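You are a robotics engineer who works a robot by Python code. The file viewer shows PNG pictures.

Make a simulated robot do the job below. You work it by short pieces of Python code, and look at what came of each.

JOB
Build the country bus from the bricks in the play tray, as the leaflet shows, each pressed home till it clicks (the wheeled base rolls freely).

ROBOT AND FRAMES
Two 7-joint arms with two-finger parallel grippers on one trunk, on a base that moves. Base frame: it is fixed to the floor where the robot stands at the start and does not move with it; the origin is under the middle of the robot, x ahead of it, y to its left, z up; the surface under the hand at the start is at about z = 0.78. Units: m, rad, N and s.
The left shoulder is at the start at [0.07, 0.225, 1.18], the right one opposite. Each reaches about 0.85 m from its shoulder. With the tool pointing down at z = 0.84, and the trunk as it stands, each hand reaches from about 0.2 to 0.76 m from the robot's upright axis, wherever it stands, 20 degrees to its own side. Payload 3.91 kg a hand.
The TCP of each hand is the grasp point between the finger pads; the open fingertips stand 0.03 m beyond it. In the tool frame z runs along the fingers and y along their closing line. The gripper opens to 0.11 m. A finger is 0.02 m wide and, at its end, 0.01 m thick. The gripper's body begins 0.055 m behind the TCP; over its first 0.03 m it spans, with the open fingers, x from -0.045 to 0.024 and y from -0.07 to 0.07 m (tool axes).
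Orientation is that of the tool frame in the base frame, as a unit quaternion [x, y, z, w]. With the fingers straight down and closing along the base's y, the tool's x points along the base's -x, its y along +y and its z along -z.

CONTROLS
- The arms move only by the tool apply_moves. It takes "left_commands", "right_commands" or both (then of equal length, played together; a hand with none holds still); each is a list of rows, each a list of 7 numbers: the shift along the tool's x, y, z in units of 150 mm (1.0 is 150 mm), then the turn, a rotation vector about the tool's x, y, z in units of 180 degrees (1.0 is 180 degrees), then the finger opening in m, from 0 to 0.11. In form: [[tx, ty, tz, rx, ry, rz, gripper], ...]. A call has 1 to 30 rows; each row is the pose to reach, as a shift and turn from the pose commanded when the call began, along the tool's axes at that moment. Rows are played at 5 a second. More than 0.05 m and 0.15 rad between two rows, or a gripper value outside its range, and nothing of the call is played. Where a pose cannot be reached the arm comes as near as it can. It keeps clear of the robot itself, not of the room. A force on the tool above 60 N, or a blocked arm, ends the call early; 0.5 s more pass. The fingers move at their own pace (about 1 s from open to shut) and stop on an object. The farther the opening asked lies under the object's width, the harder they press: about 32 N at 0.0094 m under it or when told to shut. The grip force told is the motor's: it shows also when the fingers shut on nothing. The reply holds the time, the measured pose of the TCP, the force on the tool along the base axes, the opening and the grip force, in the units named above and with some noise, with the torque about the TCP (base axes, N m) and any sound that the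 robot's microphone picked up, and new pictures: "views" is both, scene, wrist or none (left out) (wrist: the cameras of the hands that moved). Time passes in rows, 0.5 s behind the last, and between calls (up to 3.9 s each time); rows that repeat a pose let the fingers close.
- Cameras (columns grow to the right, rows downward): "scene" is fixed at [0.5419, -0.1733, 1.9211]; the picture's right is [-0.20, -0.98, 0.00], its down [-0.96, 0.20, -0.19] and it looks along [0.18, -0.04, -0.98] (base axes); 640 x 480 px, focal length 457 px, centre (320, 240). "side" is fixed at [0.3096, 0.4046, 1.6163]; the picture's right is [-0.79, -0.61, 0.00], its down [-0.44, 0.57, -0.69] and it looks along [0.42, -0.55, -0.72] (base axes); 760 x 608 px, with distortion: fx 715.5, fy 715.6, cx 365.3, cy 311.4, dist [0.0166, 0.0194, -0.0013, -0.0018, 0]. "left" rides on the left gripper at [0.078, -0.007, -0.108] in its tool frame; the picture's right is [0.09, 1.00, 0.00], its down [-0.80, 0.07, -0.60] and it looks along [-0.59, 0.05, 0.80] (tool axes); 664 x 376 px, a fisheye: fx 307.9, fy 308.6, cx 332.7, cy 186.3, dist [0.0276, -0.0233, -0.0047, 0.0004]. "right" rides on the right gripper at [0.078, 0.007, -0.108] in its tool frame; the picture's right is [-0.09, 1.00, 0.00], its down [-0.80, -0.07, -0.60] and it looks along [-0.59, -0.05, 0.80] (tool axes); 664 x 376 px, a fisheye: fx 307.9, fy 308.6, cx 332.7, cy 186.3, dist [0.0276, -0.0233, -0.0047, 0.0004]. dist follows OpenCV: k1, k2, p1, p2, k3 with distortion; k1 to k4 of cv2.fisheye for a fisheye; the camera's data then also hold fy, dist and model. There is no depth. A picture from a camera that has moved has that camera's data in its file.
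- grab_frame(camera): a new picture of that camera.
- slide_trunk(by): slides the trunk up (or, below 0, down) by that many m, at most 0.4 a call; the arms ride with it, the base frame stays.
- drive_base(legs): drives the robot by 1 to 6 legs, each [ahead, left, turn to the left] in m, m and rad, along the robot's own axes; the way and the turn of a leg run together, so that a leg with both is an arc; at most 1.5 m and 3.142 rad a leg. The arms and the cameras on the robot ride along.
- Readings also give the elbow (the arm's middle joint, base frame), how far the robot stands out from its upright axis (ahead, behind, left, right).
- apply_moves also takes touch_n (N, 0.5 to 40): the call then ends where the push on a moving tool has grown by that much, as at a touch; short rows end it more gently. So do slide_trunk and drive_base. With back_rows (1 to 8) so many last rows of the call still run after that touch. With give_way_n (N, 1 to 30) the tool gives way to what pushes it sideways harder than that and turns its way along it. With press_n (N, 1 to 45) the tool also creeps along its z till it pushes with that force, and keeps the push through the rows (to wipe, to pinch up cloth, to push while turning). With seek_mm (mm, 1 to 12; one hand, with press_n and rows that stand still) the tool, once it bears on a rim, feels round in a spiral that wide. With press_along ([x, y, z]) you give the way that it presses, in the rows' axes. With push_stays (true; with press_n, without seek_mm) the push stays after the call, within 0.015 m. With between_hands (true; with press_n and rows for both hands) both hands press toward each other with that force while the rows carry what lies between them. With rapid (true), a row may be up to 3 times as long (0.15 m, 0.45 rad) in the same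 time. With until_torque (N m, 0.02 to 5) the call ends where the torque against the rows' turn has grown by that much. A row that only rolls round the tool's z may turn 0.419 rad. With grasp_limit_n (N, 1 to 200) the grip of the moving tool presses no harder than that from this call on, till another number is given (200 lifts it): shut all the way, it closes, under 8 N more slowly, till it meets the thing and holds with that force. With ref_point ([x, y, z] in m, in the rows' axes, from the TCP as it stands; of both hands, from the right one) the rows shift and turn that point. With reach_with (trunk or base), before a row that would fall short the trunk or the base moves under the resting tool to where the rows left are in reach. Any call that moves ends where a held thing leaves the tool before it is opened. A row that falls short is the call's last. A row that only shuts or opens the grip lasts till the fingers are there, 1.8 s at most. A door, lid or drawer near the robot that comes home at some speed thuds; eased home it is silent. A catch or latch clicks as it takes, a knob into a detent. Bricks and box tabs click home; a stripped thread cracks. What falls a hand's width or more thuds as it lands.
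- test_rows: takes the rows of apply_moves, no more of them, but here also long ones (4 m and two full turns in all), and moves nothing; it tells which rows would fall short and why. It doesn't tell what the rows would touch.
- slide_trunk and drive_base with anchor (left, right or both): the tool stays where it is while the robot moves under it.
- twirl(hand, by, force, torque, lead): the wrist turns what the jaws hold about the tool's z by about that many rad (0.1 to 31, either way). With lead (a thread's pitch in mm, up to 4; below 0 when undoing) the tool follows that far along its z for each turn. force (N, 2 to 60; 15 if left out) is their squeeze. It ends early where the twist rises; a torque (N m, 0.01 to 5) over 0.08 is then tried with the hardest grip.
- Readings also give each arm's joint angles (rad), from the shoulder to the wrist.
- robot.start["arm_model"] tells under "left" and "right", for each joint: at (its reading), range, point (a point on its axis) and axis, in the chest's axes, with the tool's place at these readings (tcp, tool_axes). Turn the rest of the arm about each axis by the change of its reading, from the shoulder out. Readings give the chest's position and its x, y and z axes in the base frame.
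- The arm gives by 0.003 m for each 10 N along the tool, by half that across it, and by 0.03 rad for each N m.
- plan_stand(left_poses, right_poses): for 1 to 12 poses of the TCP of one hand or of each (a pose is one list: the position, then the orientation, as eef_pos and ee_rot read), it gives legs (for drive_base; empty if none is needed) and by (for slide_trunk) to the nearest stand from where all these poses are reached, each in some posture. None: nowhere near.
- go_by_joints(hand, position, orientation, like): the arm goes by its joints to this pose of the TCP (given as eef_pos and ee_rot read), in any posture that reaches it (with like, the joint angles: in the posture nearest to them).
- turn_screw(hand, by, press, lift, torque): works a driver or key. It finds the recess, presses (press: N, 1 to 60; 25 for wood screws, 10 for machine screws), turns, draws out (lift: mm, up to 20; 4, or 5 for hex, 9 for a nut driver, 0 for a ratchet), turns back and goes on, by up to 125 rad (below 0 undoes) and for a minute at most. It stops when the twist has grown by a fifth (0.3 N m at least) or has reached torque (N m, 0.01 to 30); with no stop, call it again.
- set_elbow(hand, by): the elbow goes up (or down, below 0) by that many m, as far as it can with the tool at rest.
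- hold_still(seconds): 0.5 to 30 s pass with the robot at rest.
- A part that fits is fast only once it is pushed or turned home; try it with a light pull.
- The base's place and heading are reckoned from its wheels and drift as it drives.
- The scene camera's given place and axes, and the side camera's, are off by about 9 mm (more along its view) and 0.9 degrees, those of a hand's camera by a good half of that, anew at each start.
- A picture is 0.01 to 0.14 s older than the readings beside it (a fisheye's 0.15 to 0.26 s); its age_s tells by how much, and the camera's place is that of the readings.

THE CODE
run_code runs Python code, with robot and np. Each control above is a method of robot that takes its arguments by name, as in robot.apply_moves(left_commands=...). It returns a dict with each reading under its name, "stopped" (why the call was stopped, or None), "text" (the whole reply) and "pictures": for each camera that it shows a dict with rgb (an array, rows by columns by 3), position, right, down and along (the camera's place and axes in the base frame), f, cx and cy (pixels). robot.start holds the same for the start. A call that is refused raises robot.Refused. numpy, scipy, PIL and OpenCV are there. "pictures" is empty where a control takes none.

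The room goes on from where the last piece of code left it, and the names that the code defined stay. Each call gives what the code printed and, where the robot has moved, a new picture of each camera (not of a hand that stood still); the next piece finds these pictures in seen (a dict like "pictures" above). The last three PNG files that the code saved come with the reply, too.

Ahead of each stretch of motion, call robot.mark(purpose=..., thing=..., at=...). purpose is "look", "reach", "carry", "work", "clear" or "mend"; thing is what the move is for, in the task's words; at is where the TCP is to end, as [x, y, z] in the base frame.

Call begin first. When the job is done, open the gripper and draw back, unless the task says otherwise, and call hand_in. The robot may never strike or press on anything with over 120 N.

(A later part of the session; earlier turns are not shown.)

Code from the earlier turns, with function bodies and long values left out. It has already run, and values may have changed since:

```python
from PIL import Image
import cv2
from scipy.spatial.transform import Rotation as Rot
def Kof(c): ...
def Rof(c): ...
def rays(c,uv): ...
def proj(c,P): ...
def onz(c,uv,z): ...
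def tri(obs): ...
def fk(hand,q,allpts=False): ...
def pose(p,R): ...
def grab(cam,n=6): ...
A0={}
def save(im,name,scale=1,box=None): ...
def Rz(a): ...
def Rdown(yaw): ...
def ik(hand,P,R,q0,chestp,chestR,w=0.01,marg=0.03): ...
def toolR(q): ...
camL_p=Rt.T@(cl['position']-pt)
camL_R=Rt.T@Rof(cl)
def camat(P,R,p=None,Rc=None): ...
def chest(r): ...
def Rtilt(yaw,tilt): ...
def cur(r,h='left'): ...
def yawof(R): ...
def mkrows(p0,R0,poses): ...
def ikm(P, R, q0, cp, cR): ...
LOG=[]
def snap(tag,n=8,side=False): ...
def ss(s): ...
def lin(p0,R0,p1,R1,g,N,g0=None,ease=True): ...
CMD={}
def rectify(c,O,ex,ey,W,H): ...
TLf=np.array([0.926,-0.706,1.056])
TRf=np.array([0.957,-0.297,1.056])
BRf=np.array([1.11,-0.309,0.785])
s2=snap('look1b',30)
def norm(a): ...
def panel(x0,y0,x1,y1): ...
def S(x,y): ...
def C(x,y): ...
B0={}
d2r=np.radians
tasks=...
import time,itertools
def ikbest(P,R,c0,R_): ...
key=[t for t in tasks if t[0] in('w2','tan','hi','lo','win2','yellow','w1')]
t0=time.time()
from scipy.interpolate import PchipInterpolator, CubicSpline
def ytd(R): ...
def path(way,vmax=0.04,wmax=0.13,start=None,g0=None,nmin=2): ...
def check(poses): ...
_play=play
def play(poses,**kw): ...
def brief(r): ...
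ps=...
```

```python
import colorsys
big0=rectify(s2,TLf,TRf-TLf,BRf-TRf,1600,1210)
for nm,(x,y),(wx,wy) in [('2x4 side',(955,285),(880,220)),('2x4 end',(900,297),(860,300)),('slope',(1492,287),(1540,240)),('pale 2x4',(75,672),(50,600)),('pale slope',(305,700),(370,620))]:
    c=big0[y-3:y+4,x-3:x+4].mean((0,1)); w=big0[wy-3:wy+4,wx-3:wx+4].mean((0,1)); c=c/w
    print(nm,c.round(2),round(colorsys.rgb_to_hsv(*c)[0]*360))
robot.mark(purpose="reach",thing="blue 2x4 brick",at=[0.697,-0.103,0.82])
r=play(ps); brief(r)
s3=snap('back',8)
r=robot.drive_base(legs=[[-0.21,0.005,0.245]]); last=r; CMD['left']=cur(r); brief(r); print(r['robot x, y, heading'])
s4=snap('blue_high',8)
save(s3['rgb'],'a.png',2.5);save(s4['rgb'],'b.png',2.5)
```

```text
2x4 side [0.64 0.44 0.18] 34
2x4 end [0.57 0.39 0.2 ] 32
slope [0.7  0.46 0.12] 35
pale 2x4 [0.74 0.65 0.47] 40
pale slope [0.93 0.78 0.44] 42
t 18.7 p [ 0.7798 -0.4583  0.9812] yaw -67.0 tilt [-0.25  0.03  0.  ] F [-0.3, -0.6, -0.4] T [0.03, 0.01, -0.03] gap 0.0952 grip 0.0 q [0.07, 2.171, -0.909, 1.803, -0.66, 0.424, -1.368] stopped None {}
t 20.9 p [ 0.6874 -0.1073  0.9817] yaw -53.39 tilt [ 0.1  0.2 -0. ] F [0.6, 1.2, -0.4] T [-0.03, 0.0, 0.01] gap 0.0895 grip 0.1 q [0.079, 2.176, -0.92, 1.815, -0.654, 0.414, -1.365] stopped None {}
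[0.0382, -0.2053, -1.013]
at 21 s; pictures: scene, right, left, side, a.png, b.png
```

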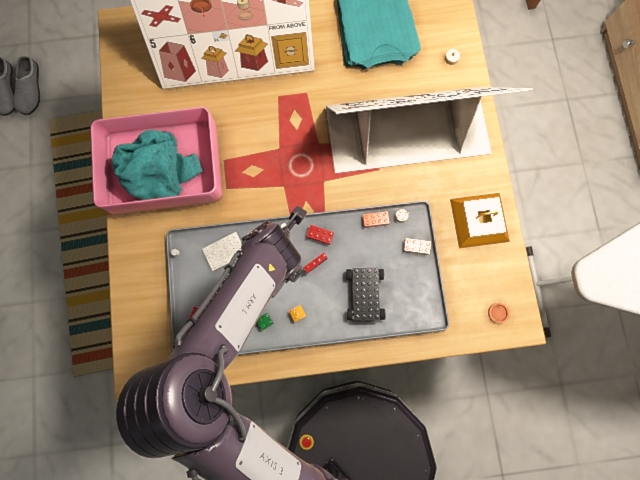

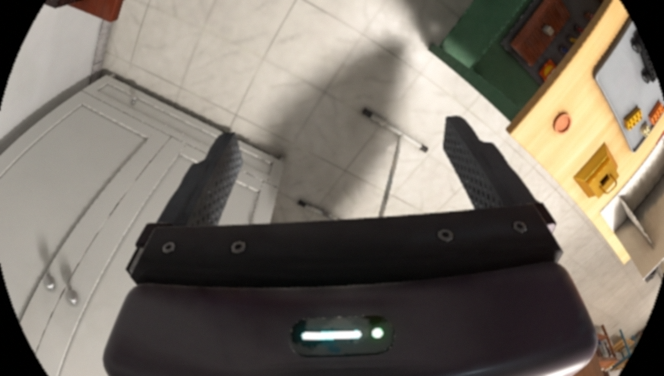

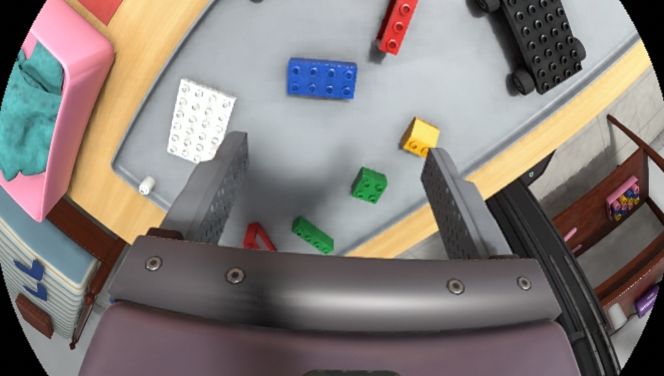

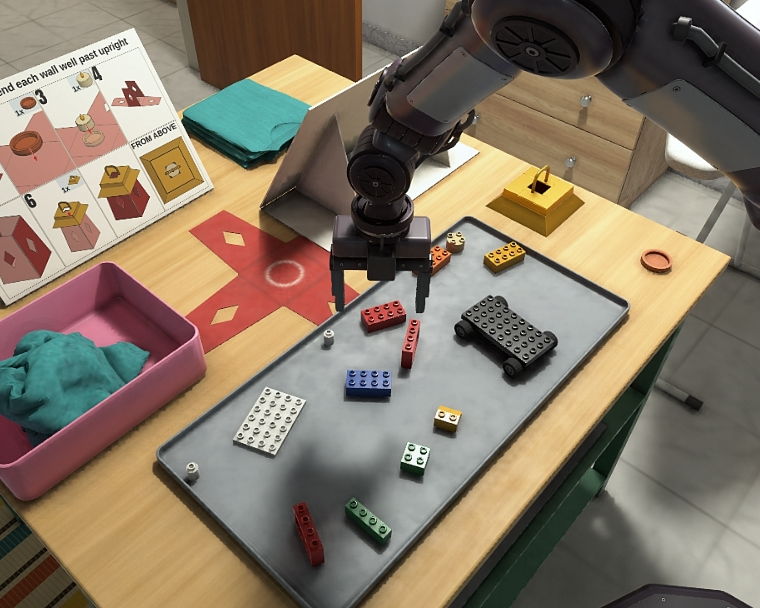

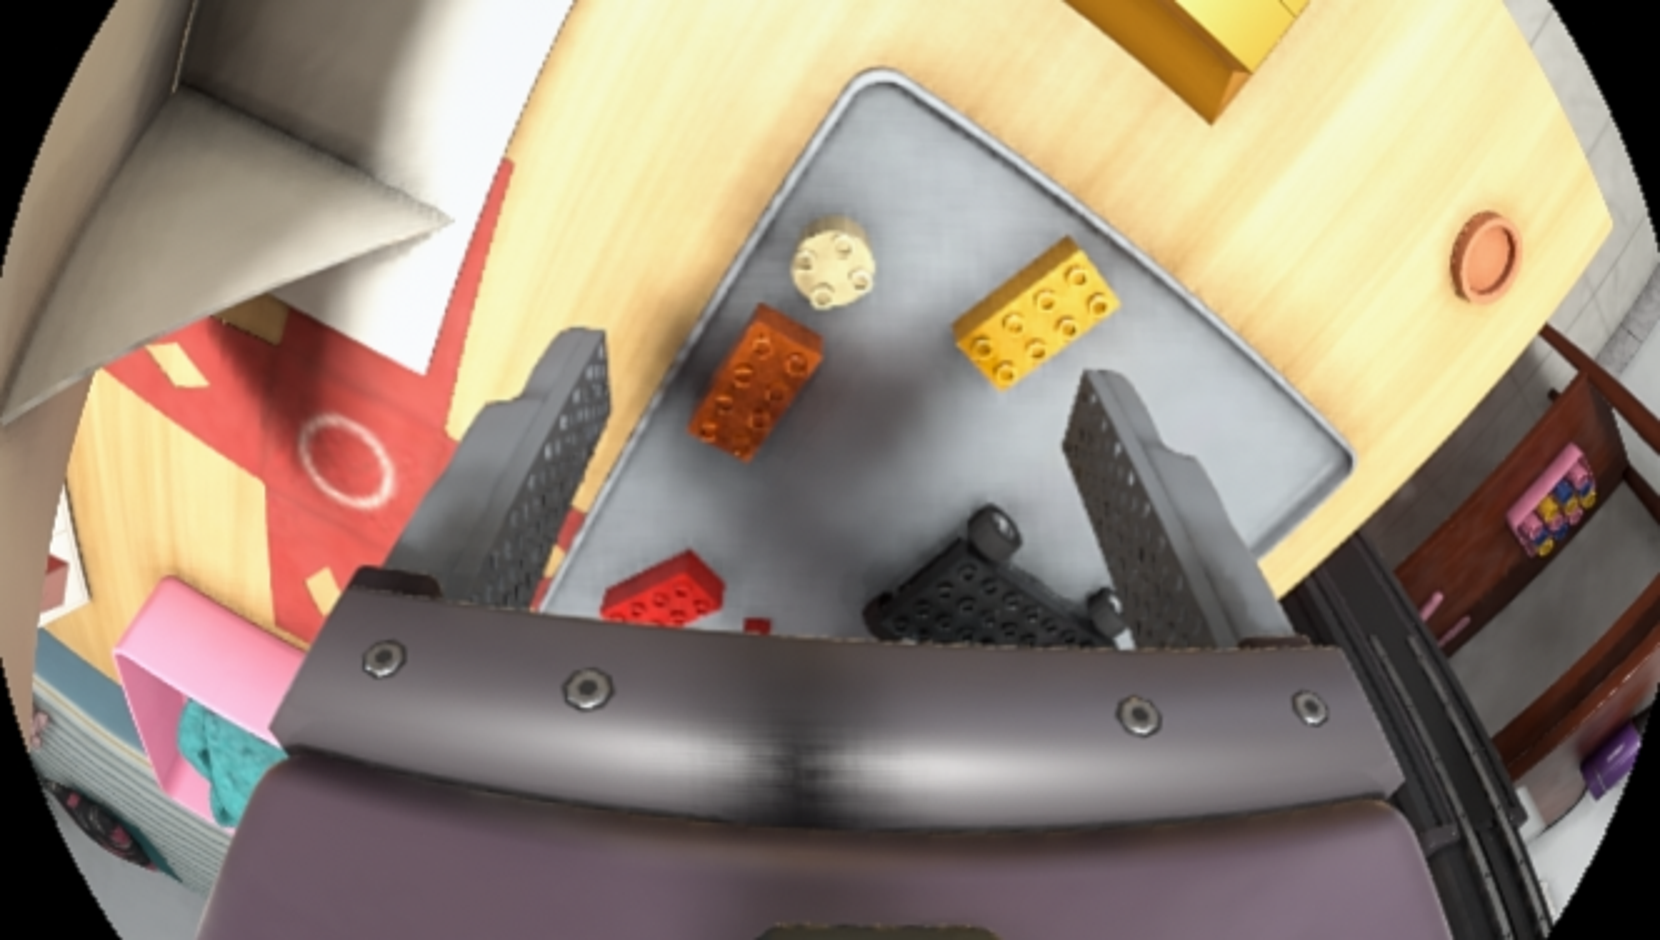

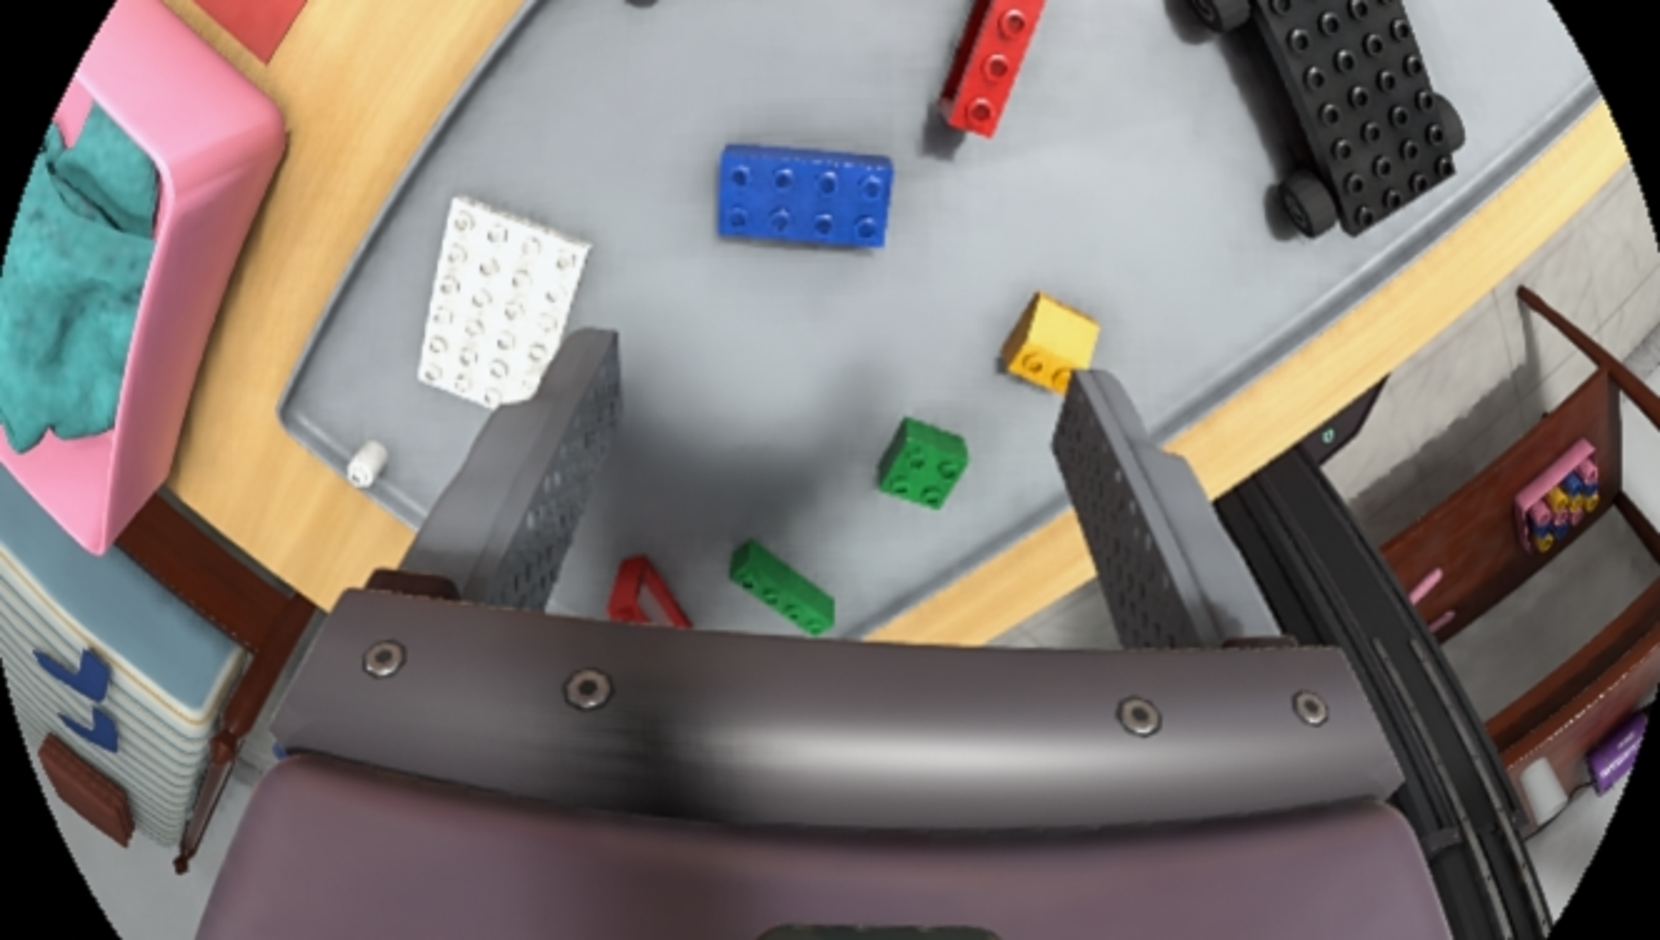

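```python
save(s4['rgb'],'a.png',7,(275,0,450,165))
save(s4['rgb'],'b.png',9,(460,0,600,105))
save(s3['rgb'],'c.png',8,(300,20,490,165))
A1={}
for cam in ['side','scene']: A1[cam],_=grab(cam,4)
print(s4['position'],s4['tcp'][1].T@(s4['position']-s4['tcp'][0]))
for s in LOG: print(s['tag'],s['tcp'][1].T@(s['position']-s['tcp'][0]),np.degrees(Rot.from_matrix(camL_R.T@s['tcp'][1].T@Rof(s)).as_rotvec()),s['sd'])
```

```text
[ 0.7392 -0.1658  1.0898] [ 0.0782 -0.0069 -0.1078]
over1 [ 0.0791 -0.0084 -0.1094] [-0.2116  0.1723  0.1725] [0. 0. 0.]
look1 [ 0.0783 -0.0078 -0.1083] [-0.1523  0.0327  0.0011] [0. 0. 0.]
look1b [ 0.0783 -0.0078 -0.1083] [-0.1523  0.0327  0.0011] [0. 0. 0.]
back [ 0.0777 -0.0066 -0.1088] [-0.2653 -0.0763  0.0384] [0. 0. 0.]
blue_high [ 0.0782 -0.0069 -0.1078] [-0.0466 -0.13    0.0931] [0. 0. 0.]
at 21 s; pictures: a.png, b.png, c.png
```

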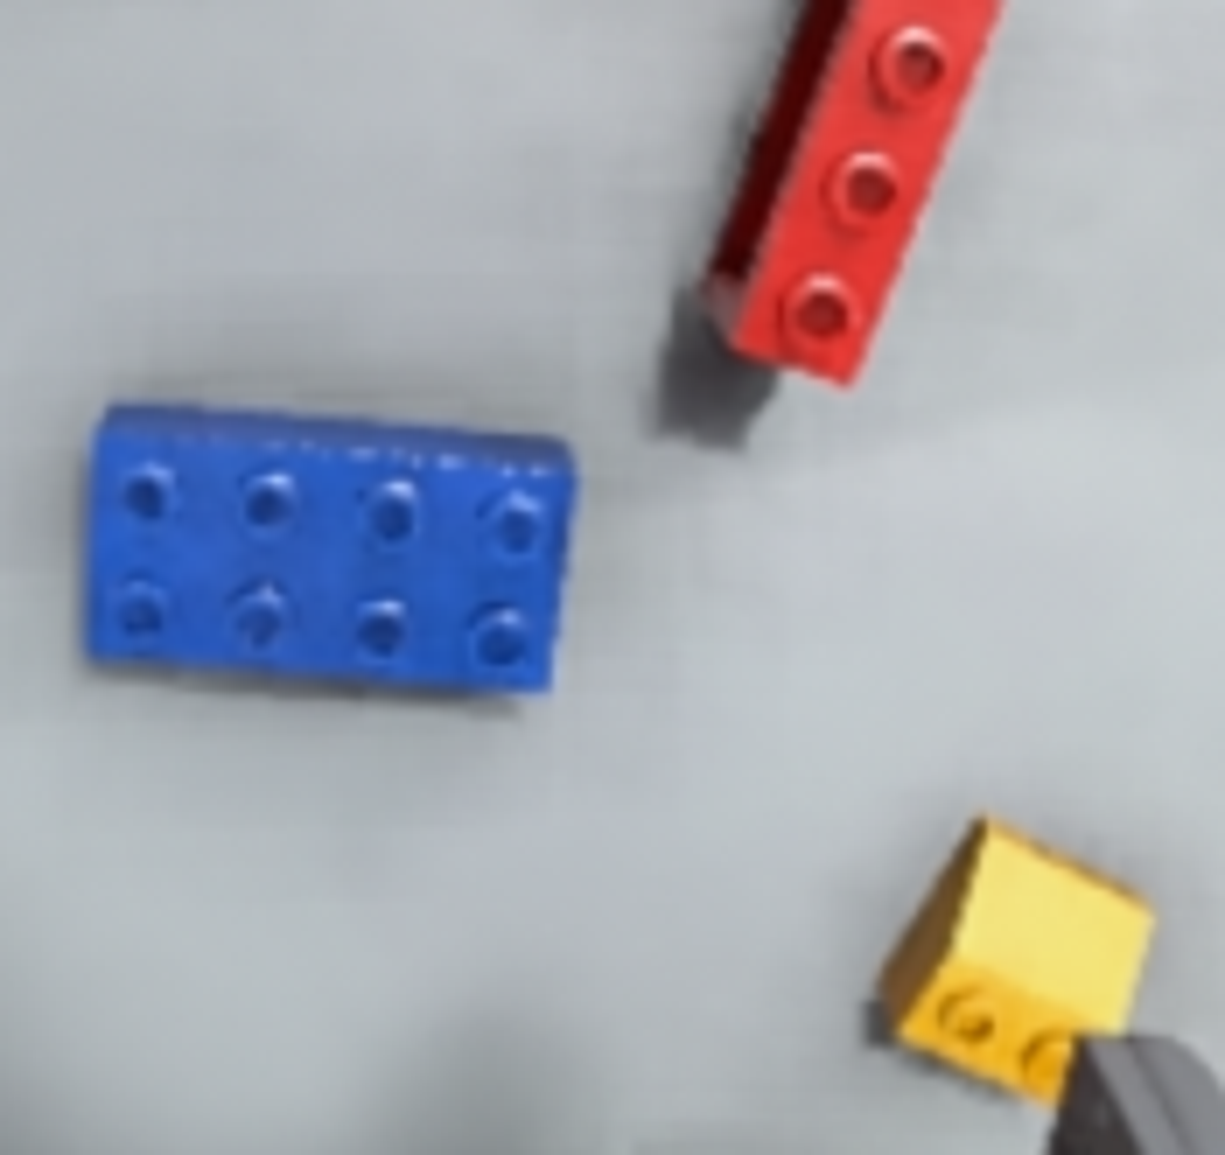

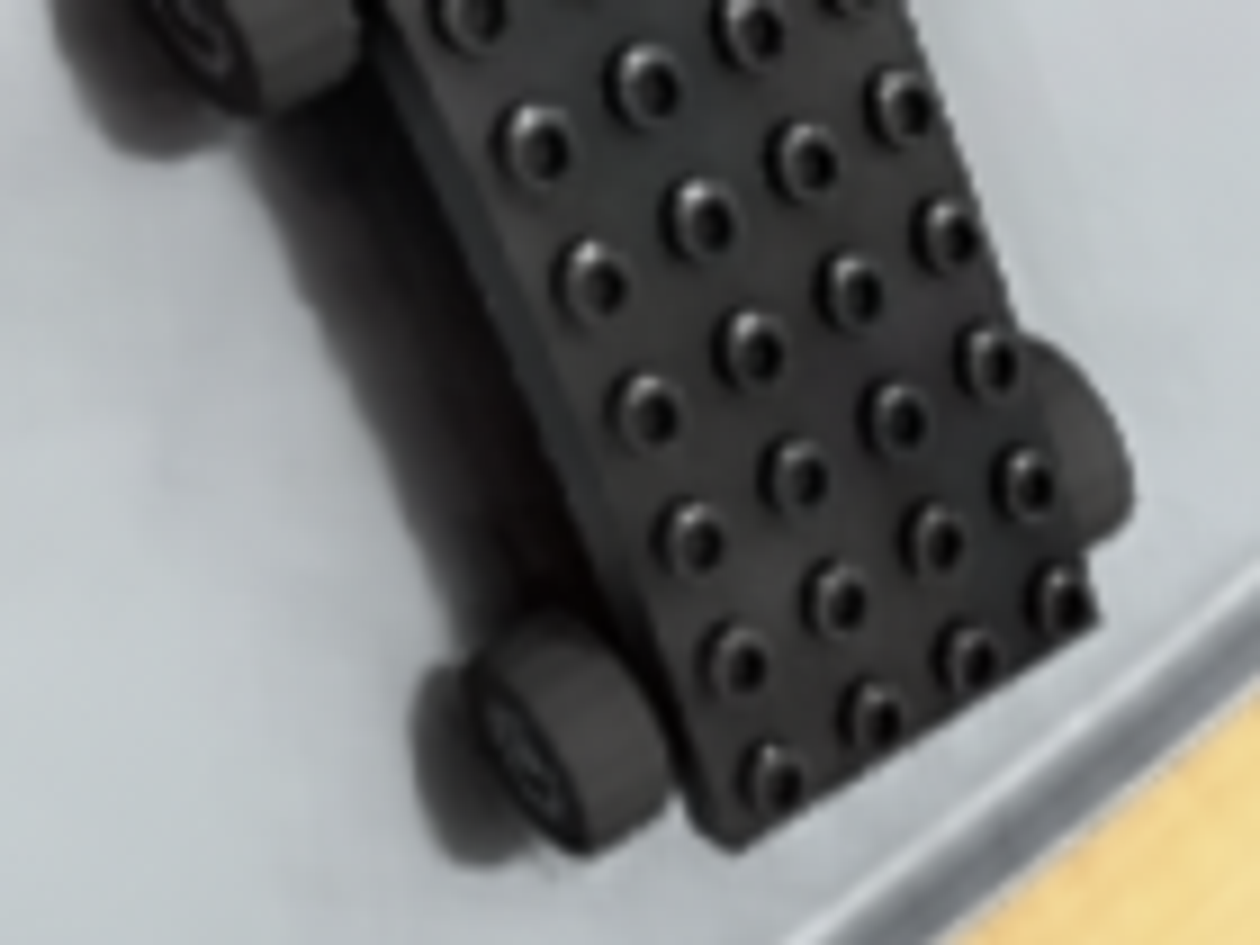

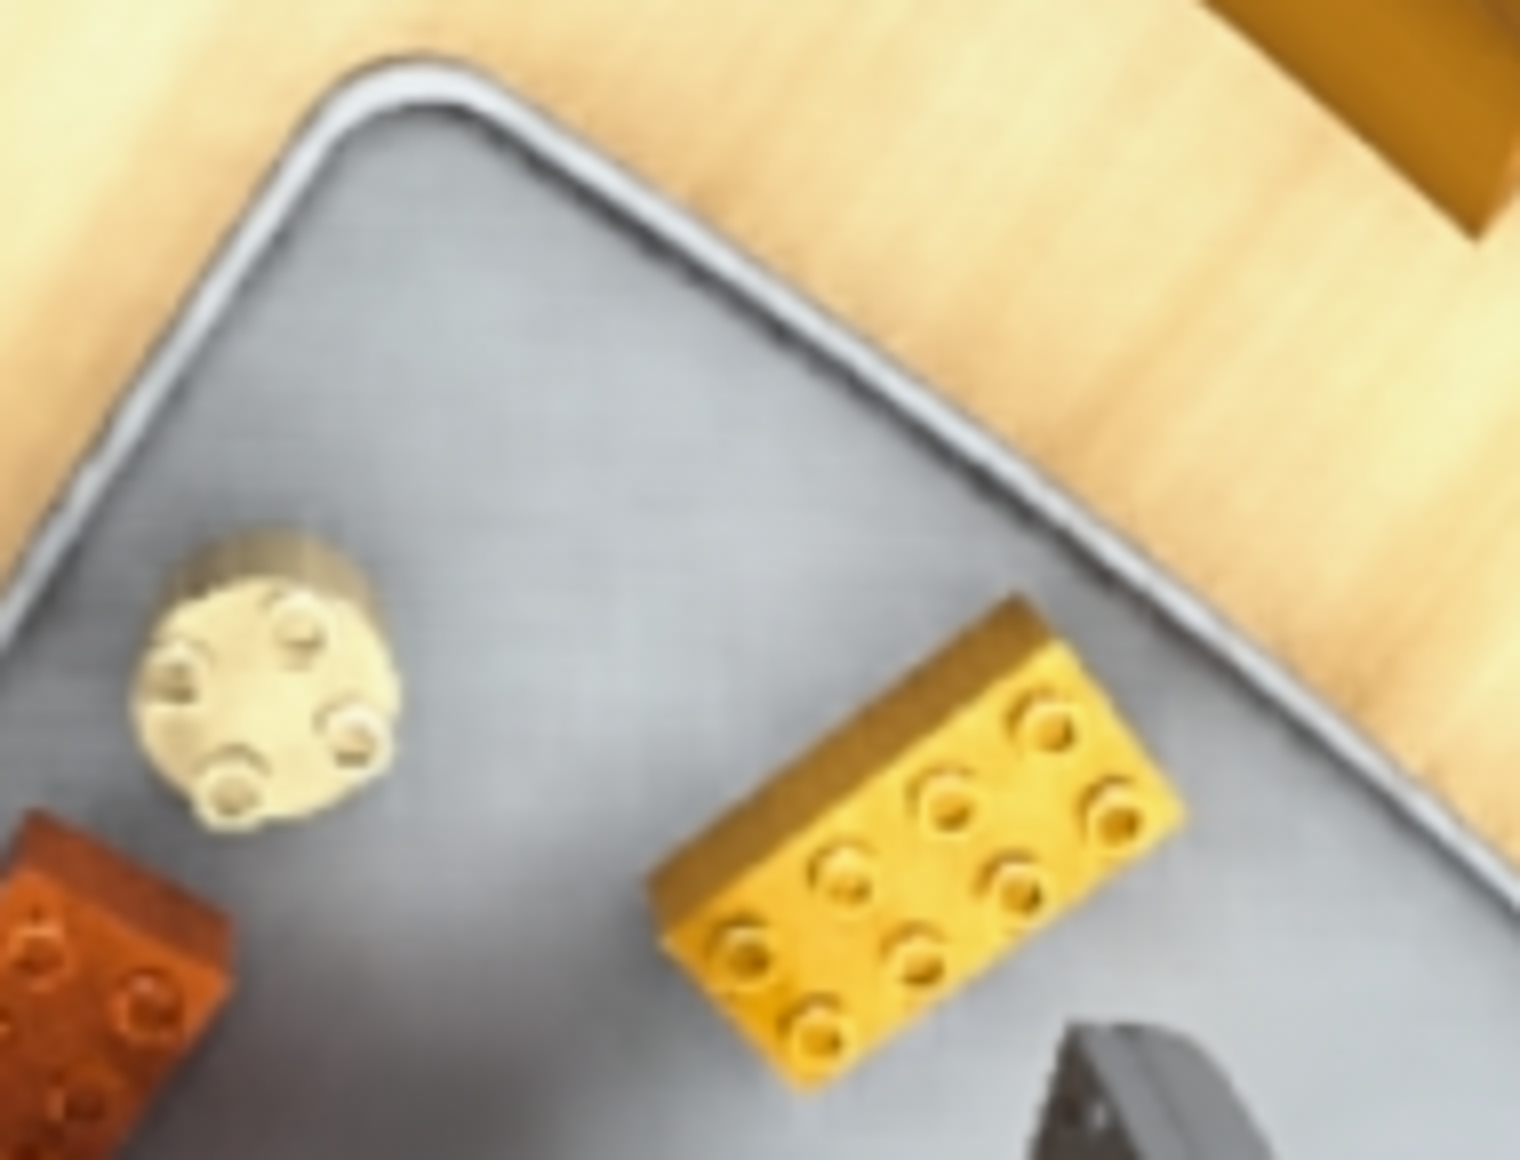

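```python
from scipy.ndimage import map_coordinates
G=dict(p=0.016,H=0.0192,Hw=0.0384,Hp=0.0064,hs=0.004,Hb=0.030,Tb=0.008,ri=0.0028,ro=0.0047,lip=0.0035,c=0.0001,z0=0.785)
KIND={'blue':(4,2,'H'),'red':(4,2,'H'),'yellow':(4,2,'H'),'orange':(4,2,'H'),'g14':(4,1,'H'),'win1':(4,1,'Hw'),'win2':(4,1,'Hw'),'plate':(6,4,'Hp'),'g22':(2,2,'H'),'slope':(2,2,'H'),'tan':(2,2,'H'),'w1':(1,1,'H'),'w2':(1,1,'H'),'base':(8,4,'Hb')}
def geom(name,G):
    nx,ny,hk=KIND[name]; h=G[hk]; p=G['p']; a=nx*p/2-G['c']; b=ny*p/2-G['c']
    st=np.array([((i-(nx-1)/2)*p,(j-(ny-1)/2)*p,h) for i in range(nx) for j in range(ny)])
    if name in('tan','w1','w2'): return dict(t='cyl',r=a,h=h,studs=st)
    zb=h-G['Tb'] if name=='base' else 0
    if name=='slope': prof=[(-a,0),(a,0),(a,G['lip']),(0,h),(-a,h)]; st=st[st[:,0]<0]
    else: prof=[(-a,zb),(a,zb),(a,h),(-a,h)]
    n=len(prof); V=np.array([(x,s*b,z) for s in(-1,1) for x,z in prof]); N=[];D=[];E=[]
    for i in range(n):
        (x0,z0),(x1,z1)=prof[i],prof[(i+1)%n]; v=np.array([z1-z0,0,-(x1-x0)]);v/=np.linalg.norm(v);N.append(v);D.append(v@V[i])
    N+=[np.array([0,-1.,0]),np.array([0,1.,0])];D+=[b,b]
    for i in range(n):
        j=(i+1)%n; E+=[(i,j,i,n),(n+i,n+j,i,n+1),(i,n+i,i,(i-1)%n)]
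    return dict(t='poly',V=V,N=np.array(N),D=np.array(D),E=E,studs=st,h=h)
def hitcyl(o,P,c,r,z0,z1):
    d=P-o; a=d[:,0]**2+d[:,1]**2+1e-15; oc=o[:2]-c; b=d[:,:2]@oc; cc=oc@oc-r*r; disc=b*b-a*cc; s=np.sqrt(np.maximum(disc,0))
    t0=(-b-s)/a;t1=(-b+s)/a; ta=(z0-o[2])/d[:,2];tb=(z1-o[2])/d[:,2]
    lo=np.maximum(t0,np.minimum(ta,tb));hi=np.minimum(t1,np.maximum(ta,tb)); return (disc>0)&(lo<hi),lo
def hit(g,o,P,m=0.0,body=True,studs=True,behind=False):
    out=np.zeros(len(P),bool); lim=1.5 if behind else 0.999
    if body:
        if g['t']=='cyl': h,lo=hitcyl(o,P,np.zeros(2),g['r']+m,-m,g['h']+m); out|=h&(lo<lim)
        else:
            d=P-o; dn=d@g['N'].T; nu=(g['D']+m-g['N']@o)[None,:]; t=nu/np.where(np.abs(dn)<1e-12,1e-12,dn)
            lo=np.where(dn<0,t,-9).max(1);hi=np.where(dn>=0,t,9).min(1); out|=(lo<hi)&(lo<lim)
    if studs:
        for s in g['studs']:
            h,lo=hitcyl(o,P,s[:2],G['ro']+m,s[2],s[2]+G['hs']+m); out|=h&(lo<lim)
    return out
def feats(name,o,step=0.002):
    """feature descriptors (kind,i,j,s) for a camera at o (object frame)"""
    g=geom(name,G); F=[]
    if g['t']=='poly':
        vis=(g['N']@o-g['D'])/np.linalg.norm(o)
        for i,j,f1,f2 in g['E']:
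            v1,v2=vis[f1],vis[f2]
            if max(v1,v2)<=0: continue
            sil=min(v1,v2)<=0
            if not sil and min(v1,v2)<0.25: continue
            L=np.linalg.norm(g['V'][i]-g['V'][j]); n=int(L/step)
            for k in range(1,n): F.append((0 if sil else 1,i,j,k/n))
    else:
        a0=np.arctan2(o[1],o[0]); n=int(2*np.pi*g['r']/step)
        for a in np.arange(n)*2*np.pi/n:
            near=np.cos(a-a0)>0; F.append((2,1,int(near),a))
            if near: F.append((2,0,0,a))
        if np.hypot(o[0],o[1])>0.25*abs(o[2]):
            for sgn in(-1,1):
                for s in np.linspace(.15,.85,6): F.append((4,0,s,a0+sgn*np.arccos(min(1,g['r']/np.hypot(o[0],o[1])))))
    for i in range(len(g['studs'])):
        for a in np.arange(8)*np.pi/4: F.append((3,i,0,a))
    return np.array(F,float)
def fpts(name,F,G):
    g=geom(name,G); P=np.zeros((len(F),3));T=np.zeros((len(F),3)); k=F[:,0]; i=F[:,1].astype(int); j=F[:,2].astype(int); s=F[:,3]
    m=k<=1
    if m.any(): P[m]=g['V'][i[m]]*(1-s[m,None])+g['V'][j[m]]*s[m,None]; T[m]=g['V'][j[m]]-g['V'][i[m]]
    cs=np.c_[np.cos(s),np.sin(s),0*s]; tg=np.c_[-np.sin(s),np.cos(s),0*s]
    m=k==2
    if m.any(): P[m]=cs[m]*g['r']+np.outer(i[m],[0,0,g['h']]);T[m]=tg[m]
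    m=k==4
    if m.any(): P[m]=cs[m]*g['r']+np.outer(F[m,2],[0,0,g['h']]);T[m]=[0,0,1]
    m=k==3
    if m.any(): P[m]=g['studs'][i[m]]+[0,0,G['hs']]+cs[m]*G['ri'];T[m]=tg[m]
    return P,T/np.linalg.norm(T,axis=1)[:,None]
def measure(c,name,t,R,others=(),rad=3.0,mask=None,step=0.002,kinds=None):
    o=R.T@(c['position']-t); F=feats(name,o,step)
    if kinds is not None: F=F[np.isin(F[:,0],kinds)]
    if len(F)==0: return None
    P,T=fpts(name,F,G); g=geom(name,G); k=F[:,0]
    ok=~(hit(g,o,P,0.0008,body=False,behind=True)&(k!=3))
    W=P@R.T+t
    if name=='base':
        for sx in(-1,1):
            for sy in(-1,1):
                gw=dict(t='poly',N=np.vstack([np.eye(3),-np.eye(3)]),D=np.r_[np.array([sx*0.0496,sy*0.040,0.0145])+[.0155,.008,.0155],-np.array([sx*0.0496,sy*0.040,0.0145])+[.0155,.008,.0155]])
                ok&=~(hit(gw,o,P,0.001,studs=False,behind=True)&(k!=3))
        ok&=(k==3)|(P[:,2]>G['Hb']-1e-4)
    for n2,t2,R2 in others:
        if np.linalg.norm(t2-t)<0.16: ok&=~hit(geom(n2,G),R2.T@(c['position']-t2),(W-t2)@R2,0.0015 if n2!='base' else -0.001,studs=n2!='base')
    uv=proj(c,W); tv=proj(c,W+T@R.T*1e-4)-uv; tv/=np.linalg.norm(tv,axis=1)[:,None]+1e-12; nv=np.c_[tv[:,1],-tv[:,0]]
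    ctr=np.where((k==3)[:,None],g['studs'][np.clip(F[:,1].astype(int),0,len(g['studs'])-1)]+[0,0,G['hs']],[0,0,g['h']/2 if name!='base' else g['h']-0.004])
    nv*=np.sign(((uv-proj(c,ctr@R.T+t))*nv).sum(1)+1e-9)[:,None]
    Hh,Ww=c['rgb'].shape[:2]; ok&=(uv[:,0]>4)&(uv[:,0]<Ww-5)&(uv[:,1]>3)&(uv[:,1]<Hh-4)&(((W-c['position'])@c['along'])>0.02)
    if mask is not None: ok&=~mask[np.clip(uv[:,1].round().astype(int),0,Hh-1),np.clip(uv[:,0].round().astype(int),0,Ww-1)]
    F,uv,nv,tv,k,W=F[ok],uv[ok],nv[ok],tv[ok],k[ok],W[ok]
    if len(F)==0: return None
    ts=np.arange(-rad-1,rad+1.01,0.25); prof=0
    for off in(-0.7,0,0.7):
        X=uv[:,None,:]+nv[:,None,:]*ts[None,:,None]+tv[:,None,:]*off
        prof=prof+np.stack([map_coordinates(c['rgb'][...,ch].astype(float),[X[...,1],X[...,0]],order=1,mode='nearest') for ch in range(3)],-1)/3
    from scipy.ndimage import gaussian_filter1d
    d=gaussian_filter1d(prof,2.0,axis=1,order=1,mode='nearest')*4
    lum=d.mean(-1); chrom=np.linalg.norm(d-lum[...,None],axis=-1)
    mag=np.sqrt(lum**2+1.5*chrom**2)
    mag=np.where((k==3)[:,None],np.maximum(lum,0),mag)
    pxmm=c['f']/np.linalg.norm(W-c['position'],axis=1)/1000
    rr=np.where(k==3,np.minimum(rad,np.maximum(1.2,1.6*pxmm)),rad)
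    sc_=mag*np.exp(-0.5*(ts[None,:]/rr[:,None]/1.0)**2)*(np.abs(ts)[None,:]<=rr[:,None])
    pk=np.zeros_like(mag,bool); pk[:,1:-1]=(mag[:,1:-1]>=mag[:,:-2])&(mag[:,1:-1]>mag[:,2:]); sc_=sc_*pk
    b=np.clip(sc_.argmax(1),1,len(ts)-2); ar=np.arange(len(F)); m0,m1,m2=mag[ar,b-1],mag[ar,b],mag[ar,b+1]
    dt=ts[b]+0.25*np.clip(0.5*(m0-m2)/(m0-2*m1+m2-1e-9),-1,1); good=(sc_.max(1)>0)&(m1>np.where(k==3,2.5,5))
    w=np.where(k==3,0.5,np.where((k==1)|((k==2)&(F[:,2]==1)),0.5,1.0))*np.clip(m1/np.where(k==3,10,20),0.3,1)
    return dict(name=name,F=F[good],uv=(uv+nv*dt[:,None])[good],n=nv[good],w=w[good])
def resid(c,m,t,R,G):
    P,_=fpts(m['name'],m['F'],G); return ((proj(c,P@R.T+t)-m['uv'])*m['n']).sum(1)
def gripmask(gap,fing=True):
    M=np.zeros((376,664),np.uint8)
    cv2.fillPoly(M,[np.array([(95,376),(95,262),(118,222),(180,228),(240,243),(330,252),(480,254),(545,250),(575,320),(600,376)],np.int32)],1)
    if fing:
        c=camat(np.zeros(3),np.eye(3),CAL['p'],CAL['R'])
        for s in(-1,1):
            for zs,th in(((0.031,0.0),0.012),((0.002,-0.06),0.021)):
                pts=[(x,s*(gap/2+y),z) for x in(-0.011,0.011) for y in(-0.0008,th) for z in np.linspace(*zs,5)]
                cv2.fillConvexPoly(M,cv2.convexHull(proj(c,pts).round().astype(np.int32)),1)
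    yy,xx=np.mgrid[:376,:664]; M[np.hypot(xx-332,yy-188)>325]=1
    return cv2.dilate(M,np.ones((5,5),np.uint8))>0
def overlay(c,objs,name,scale=2.5,box=None,ms=(),mask=None,gain=1.0):
    Hh,Ww=c['rgb'].shape[:2]; box=box or (0,0,Ww,Hh)
    a=(255*(np.clip(c['rgb'],0,255)/255.)**(1/gain)).astype(np.uint8)[box[1]:box[3],box[0]:box[2]]
    a=cv2.resize(a,None,fx=scale,fy=scale,interpolation=cv2.INTER_CUBIC)
    f=lambda uv:(((uv-np.array(box[:2])+0.5)*scale-0.5)*16).round().astype(np.int32)
    for n,t,R in objs:
        o=R.T@(c['position']-t); F=feats(n,o,0.0015); P,_=fpts(n,F,G); W=P@R.T+t
        for u in f(proj(c,W[(W-c['position'])@c['along']>0.02])): cv2.circle(a,tuple(map(int,u)),14,(0,255,255) ,-1,cv2.LINE_AA,4)
    for m in ms:
        for u in f(m['uv']): cv2.circle(a,tuple(map(int,u)),14,(255,0,255),-1,cv2.LINE_AA,4)
    if mask is not None:
        cs,_=cv2.findContours(mask.astype(np.uint8),cv2.RETR_LIST,cv2.CHAIN_APPROX_NONE); cv2.polylines(a,[f(x.reshape(-1,2)) for x in cs],True,(255,255,0),1,cv2.LINE_AA,4)
    if name: Image.fromarray(a).save(name)
    return a
# nominal mount (mean of the readings)
NOMp=np.mean([s['tcp'][1].T@(s['position']-s['tcp'][0]) for s in LOG]+[camL_p],0)
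NOMR=Rot.from_matrix([s['tcp'][1].T@Rof(s) for s in LOG]+[camL_R]).mean().as_matrix()
CAL=dict(p=NOMp.copy(),R=NOMR.copy()); print(NOMp,NOMR)
def toolof(c): R=Rof(c)@NOMR.T; return c['position']-R@NOMp,R
def setcam(c,p,M):
    c=dict(c); c['position']=p; c['right'],c['down'],c['along']=M.T; return c
def calcam(c): P,R=toolof(c); return setcam(c,P+R@CAL['p'],R@CAL['R'])
OB={k:np.array([v[0][0],v[0][1],v[1]]) for k,v in B0.items()}
OB['slope']=np.array([0.5727+0.008*0.304,-0.1161-0.008*0.953,d2r(-72.3)])
def objs(OB=None,G_=None,names=None):
    OB=OB or globals()['OB']; G_=G_ or G
    return [(k,np.array([v[0],v[1],G_['z0']]),Rz(v[2])) for k,v in OB.items() if names is None or k in names]
G['z0']=0.789
overlay(A0['side'],objs(),'a.png',3.5,(150,200,600,600))
overlay(calcam(s4),objs(),'b.png',2.5,mask=gripmask(0.0895))
overlay(calcam(s3),objs(),'c.png',2.5,mask=gripmask(0.095))
```

```text
[ 0.0782 -0.0074 -0.1085] [[ 0.0881 -0.801  -0.5921]
 [ 0.9961  0.0707  0.0525]
 [-0.0002 -0.5944  0.8041]]
at 21 s; pictures: a.png, b.png, c.png
```

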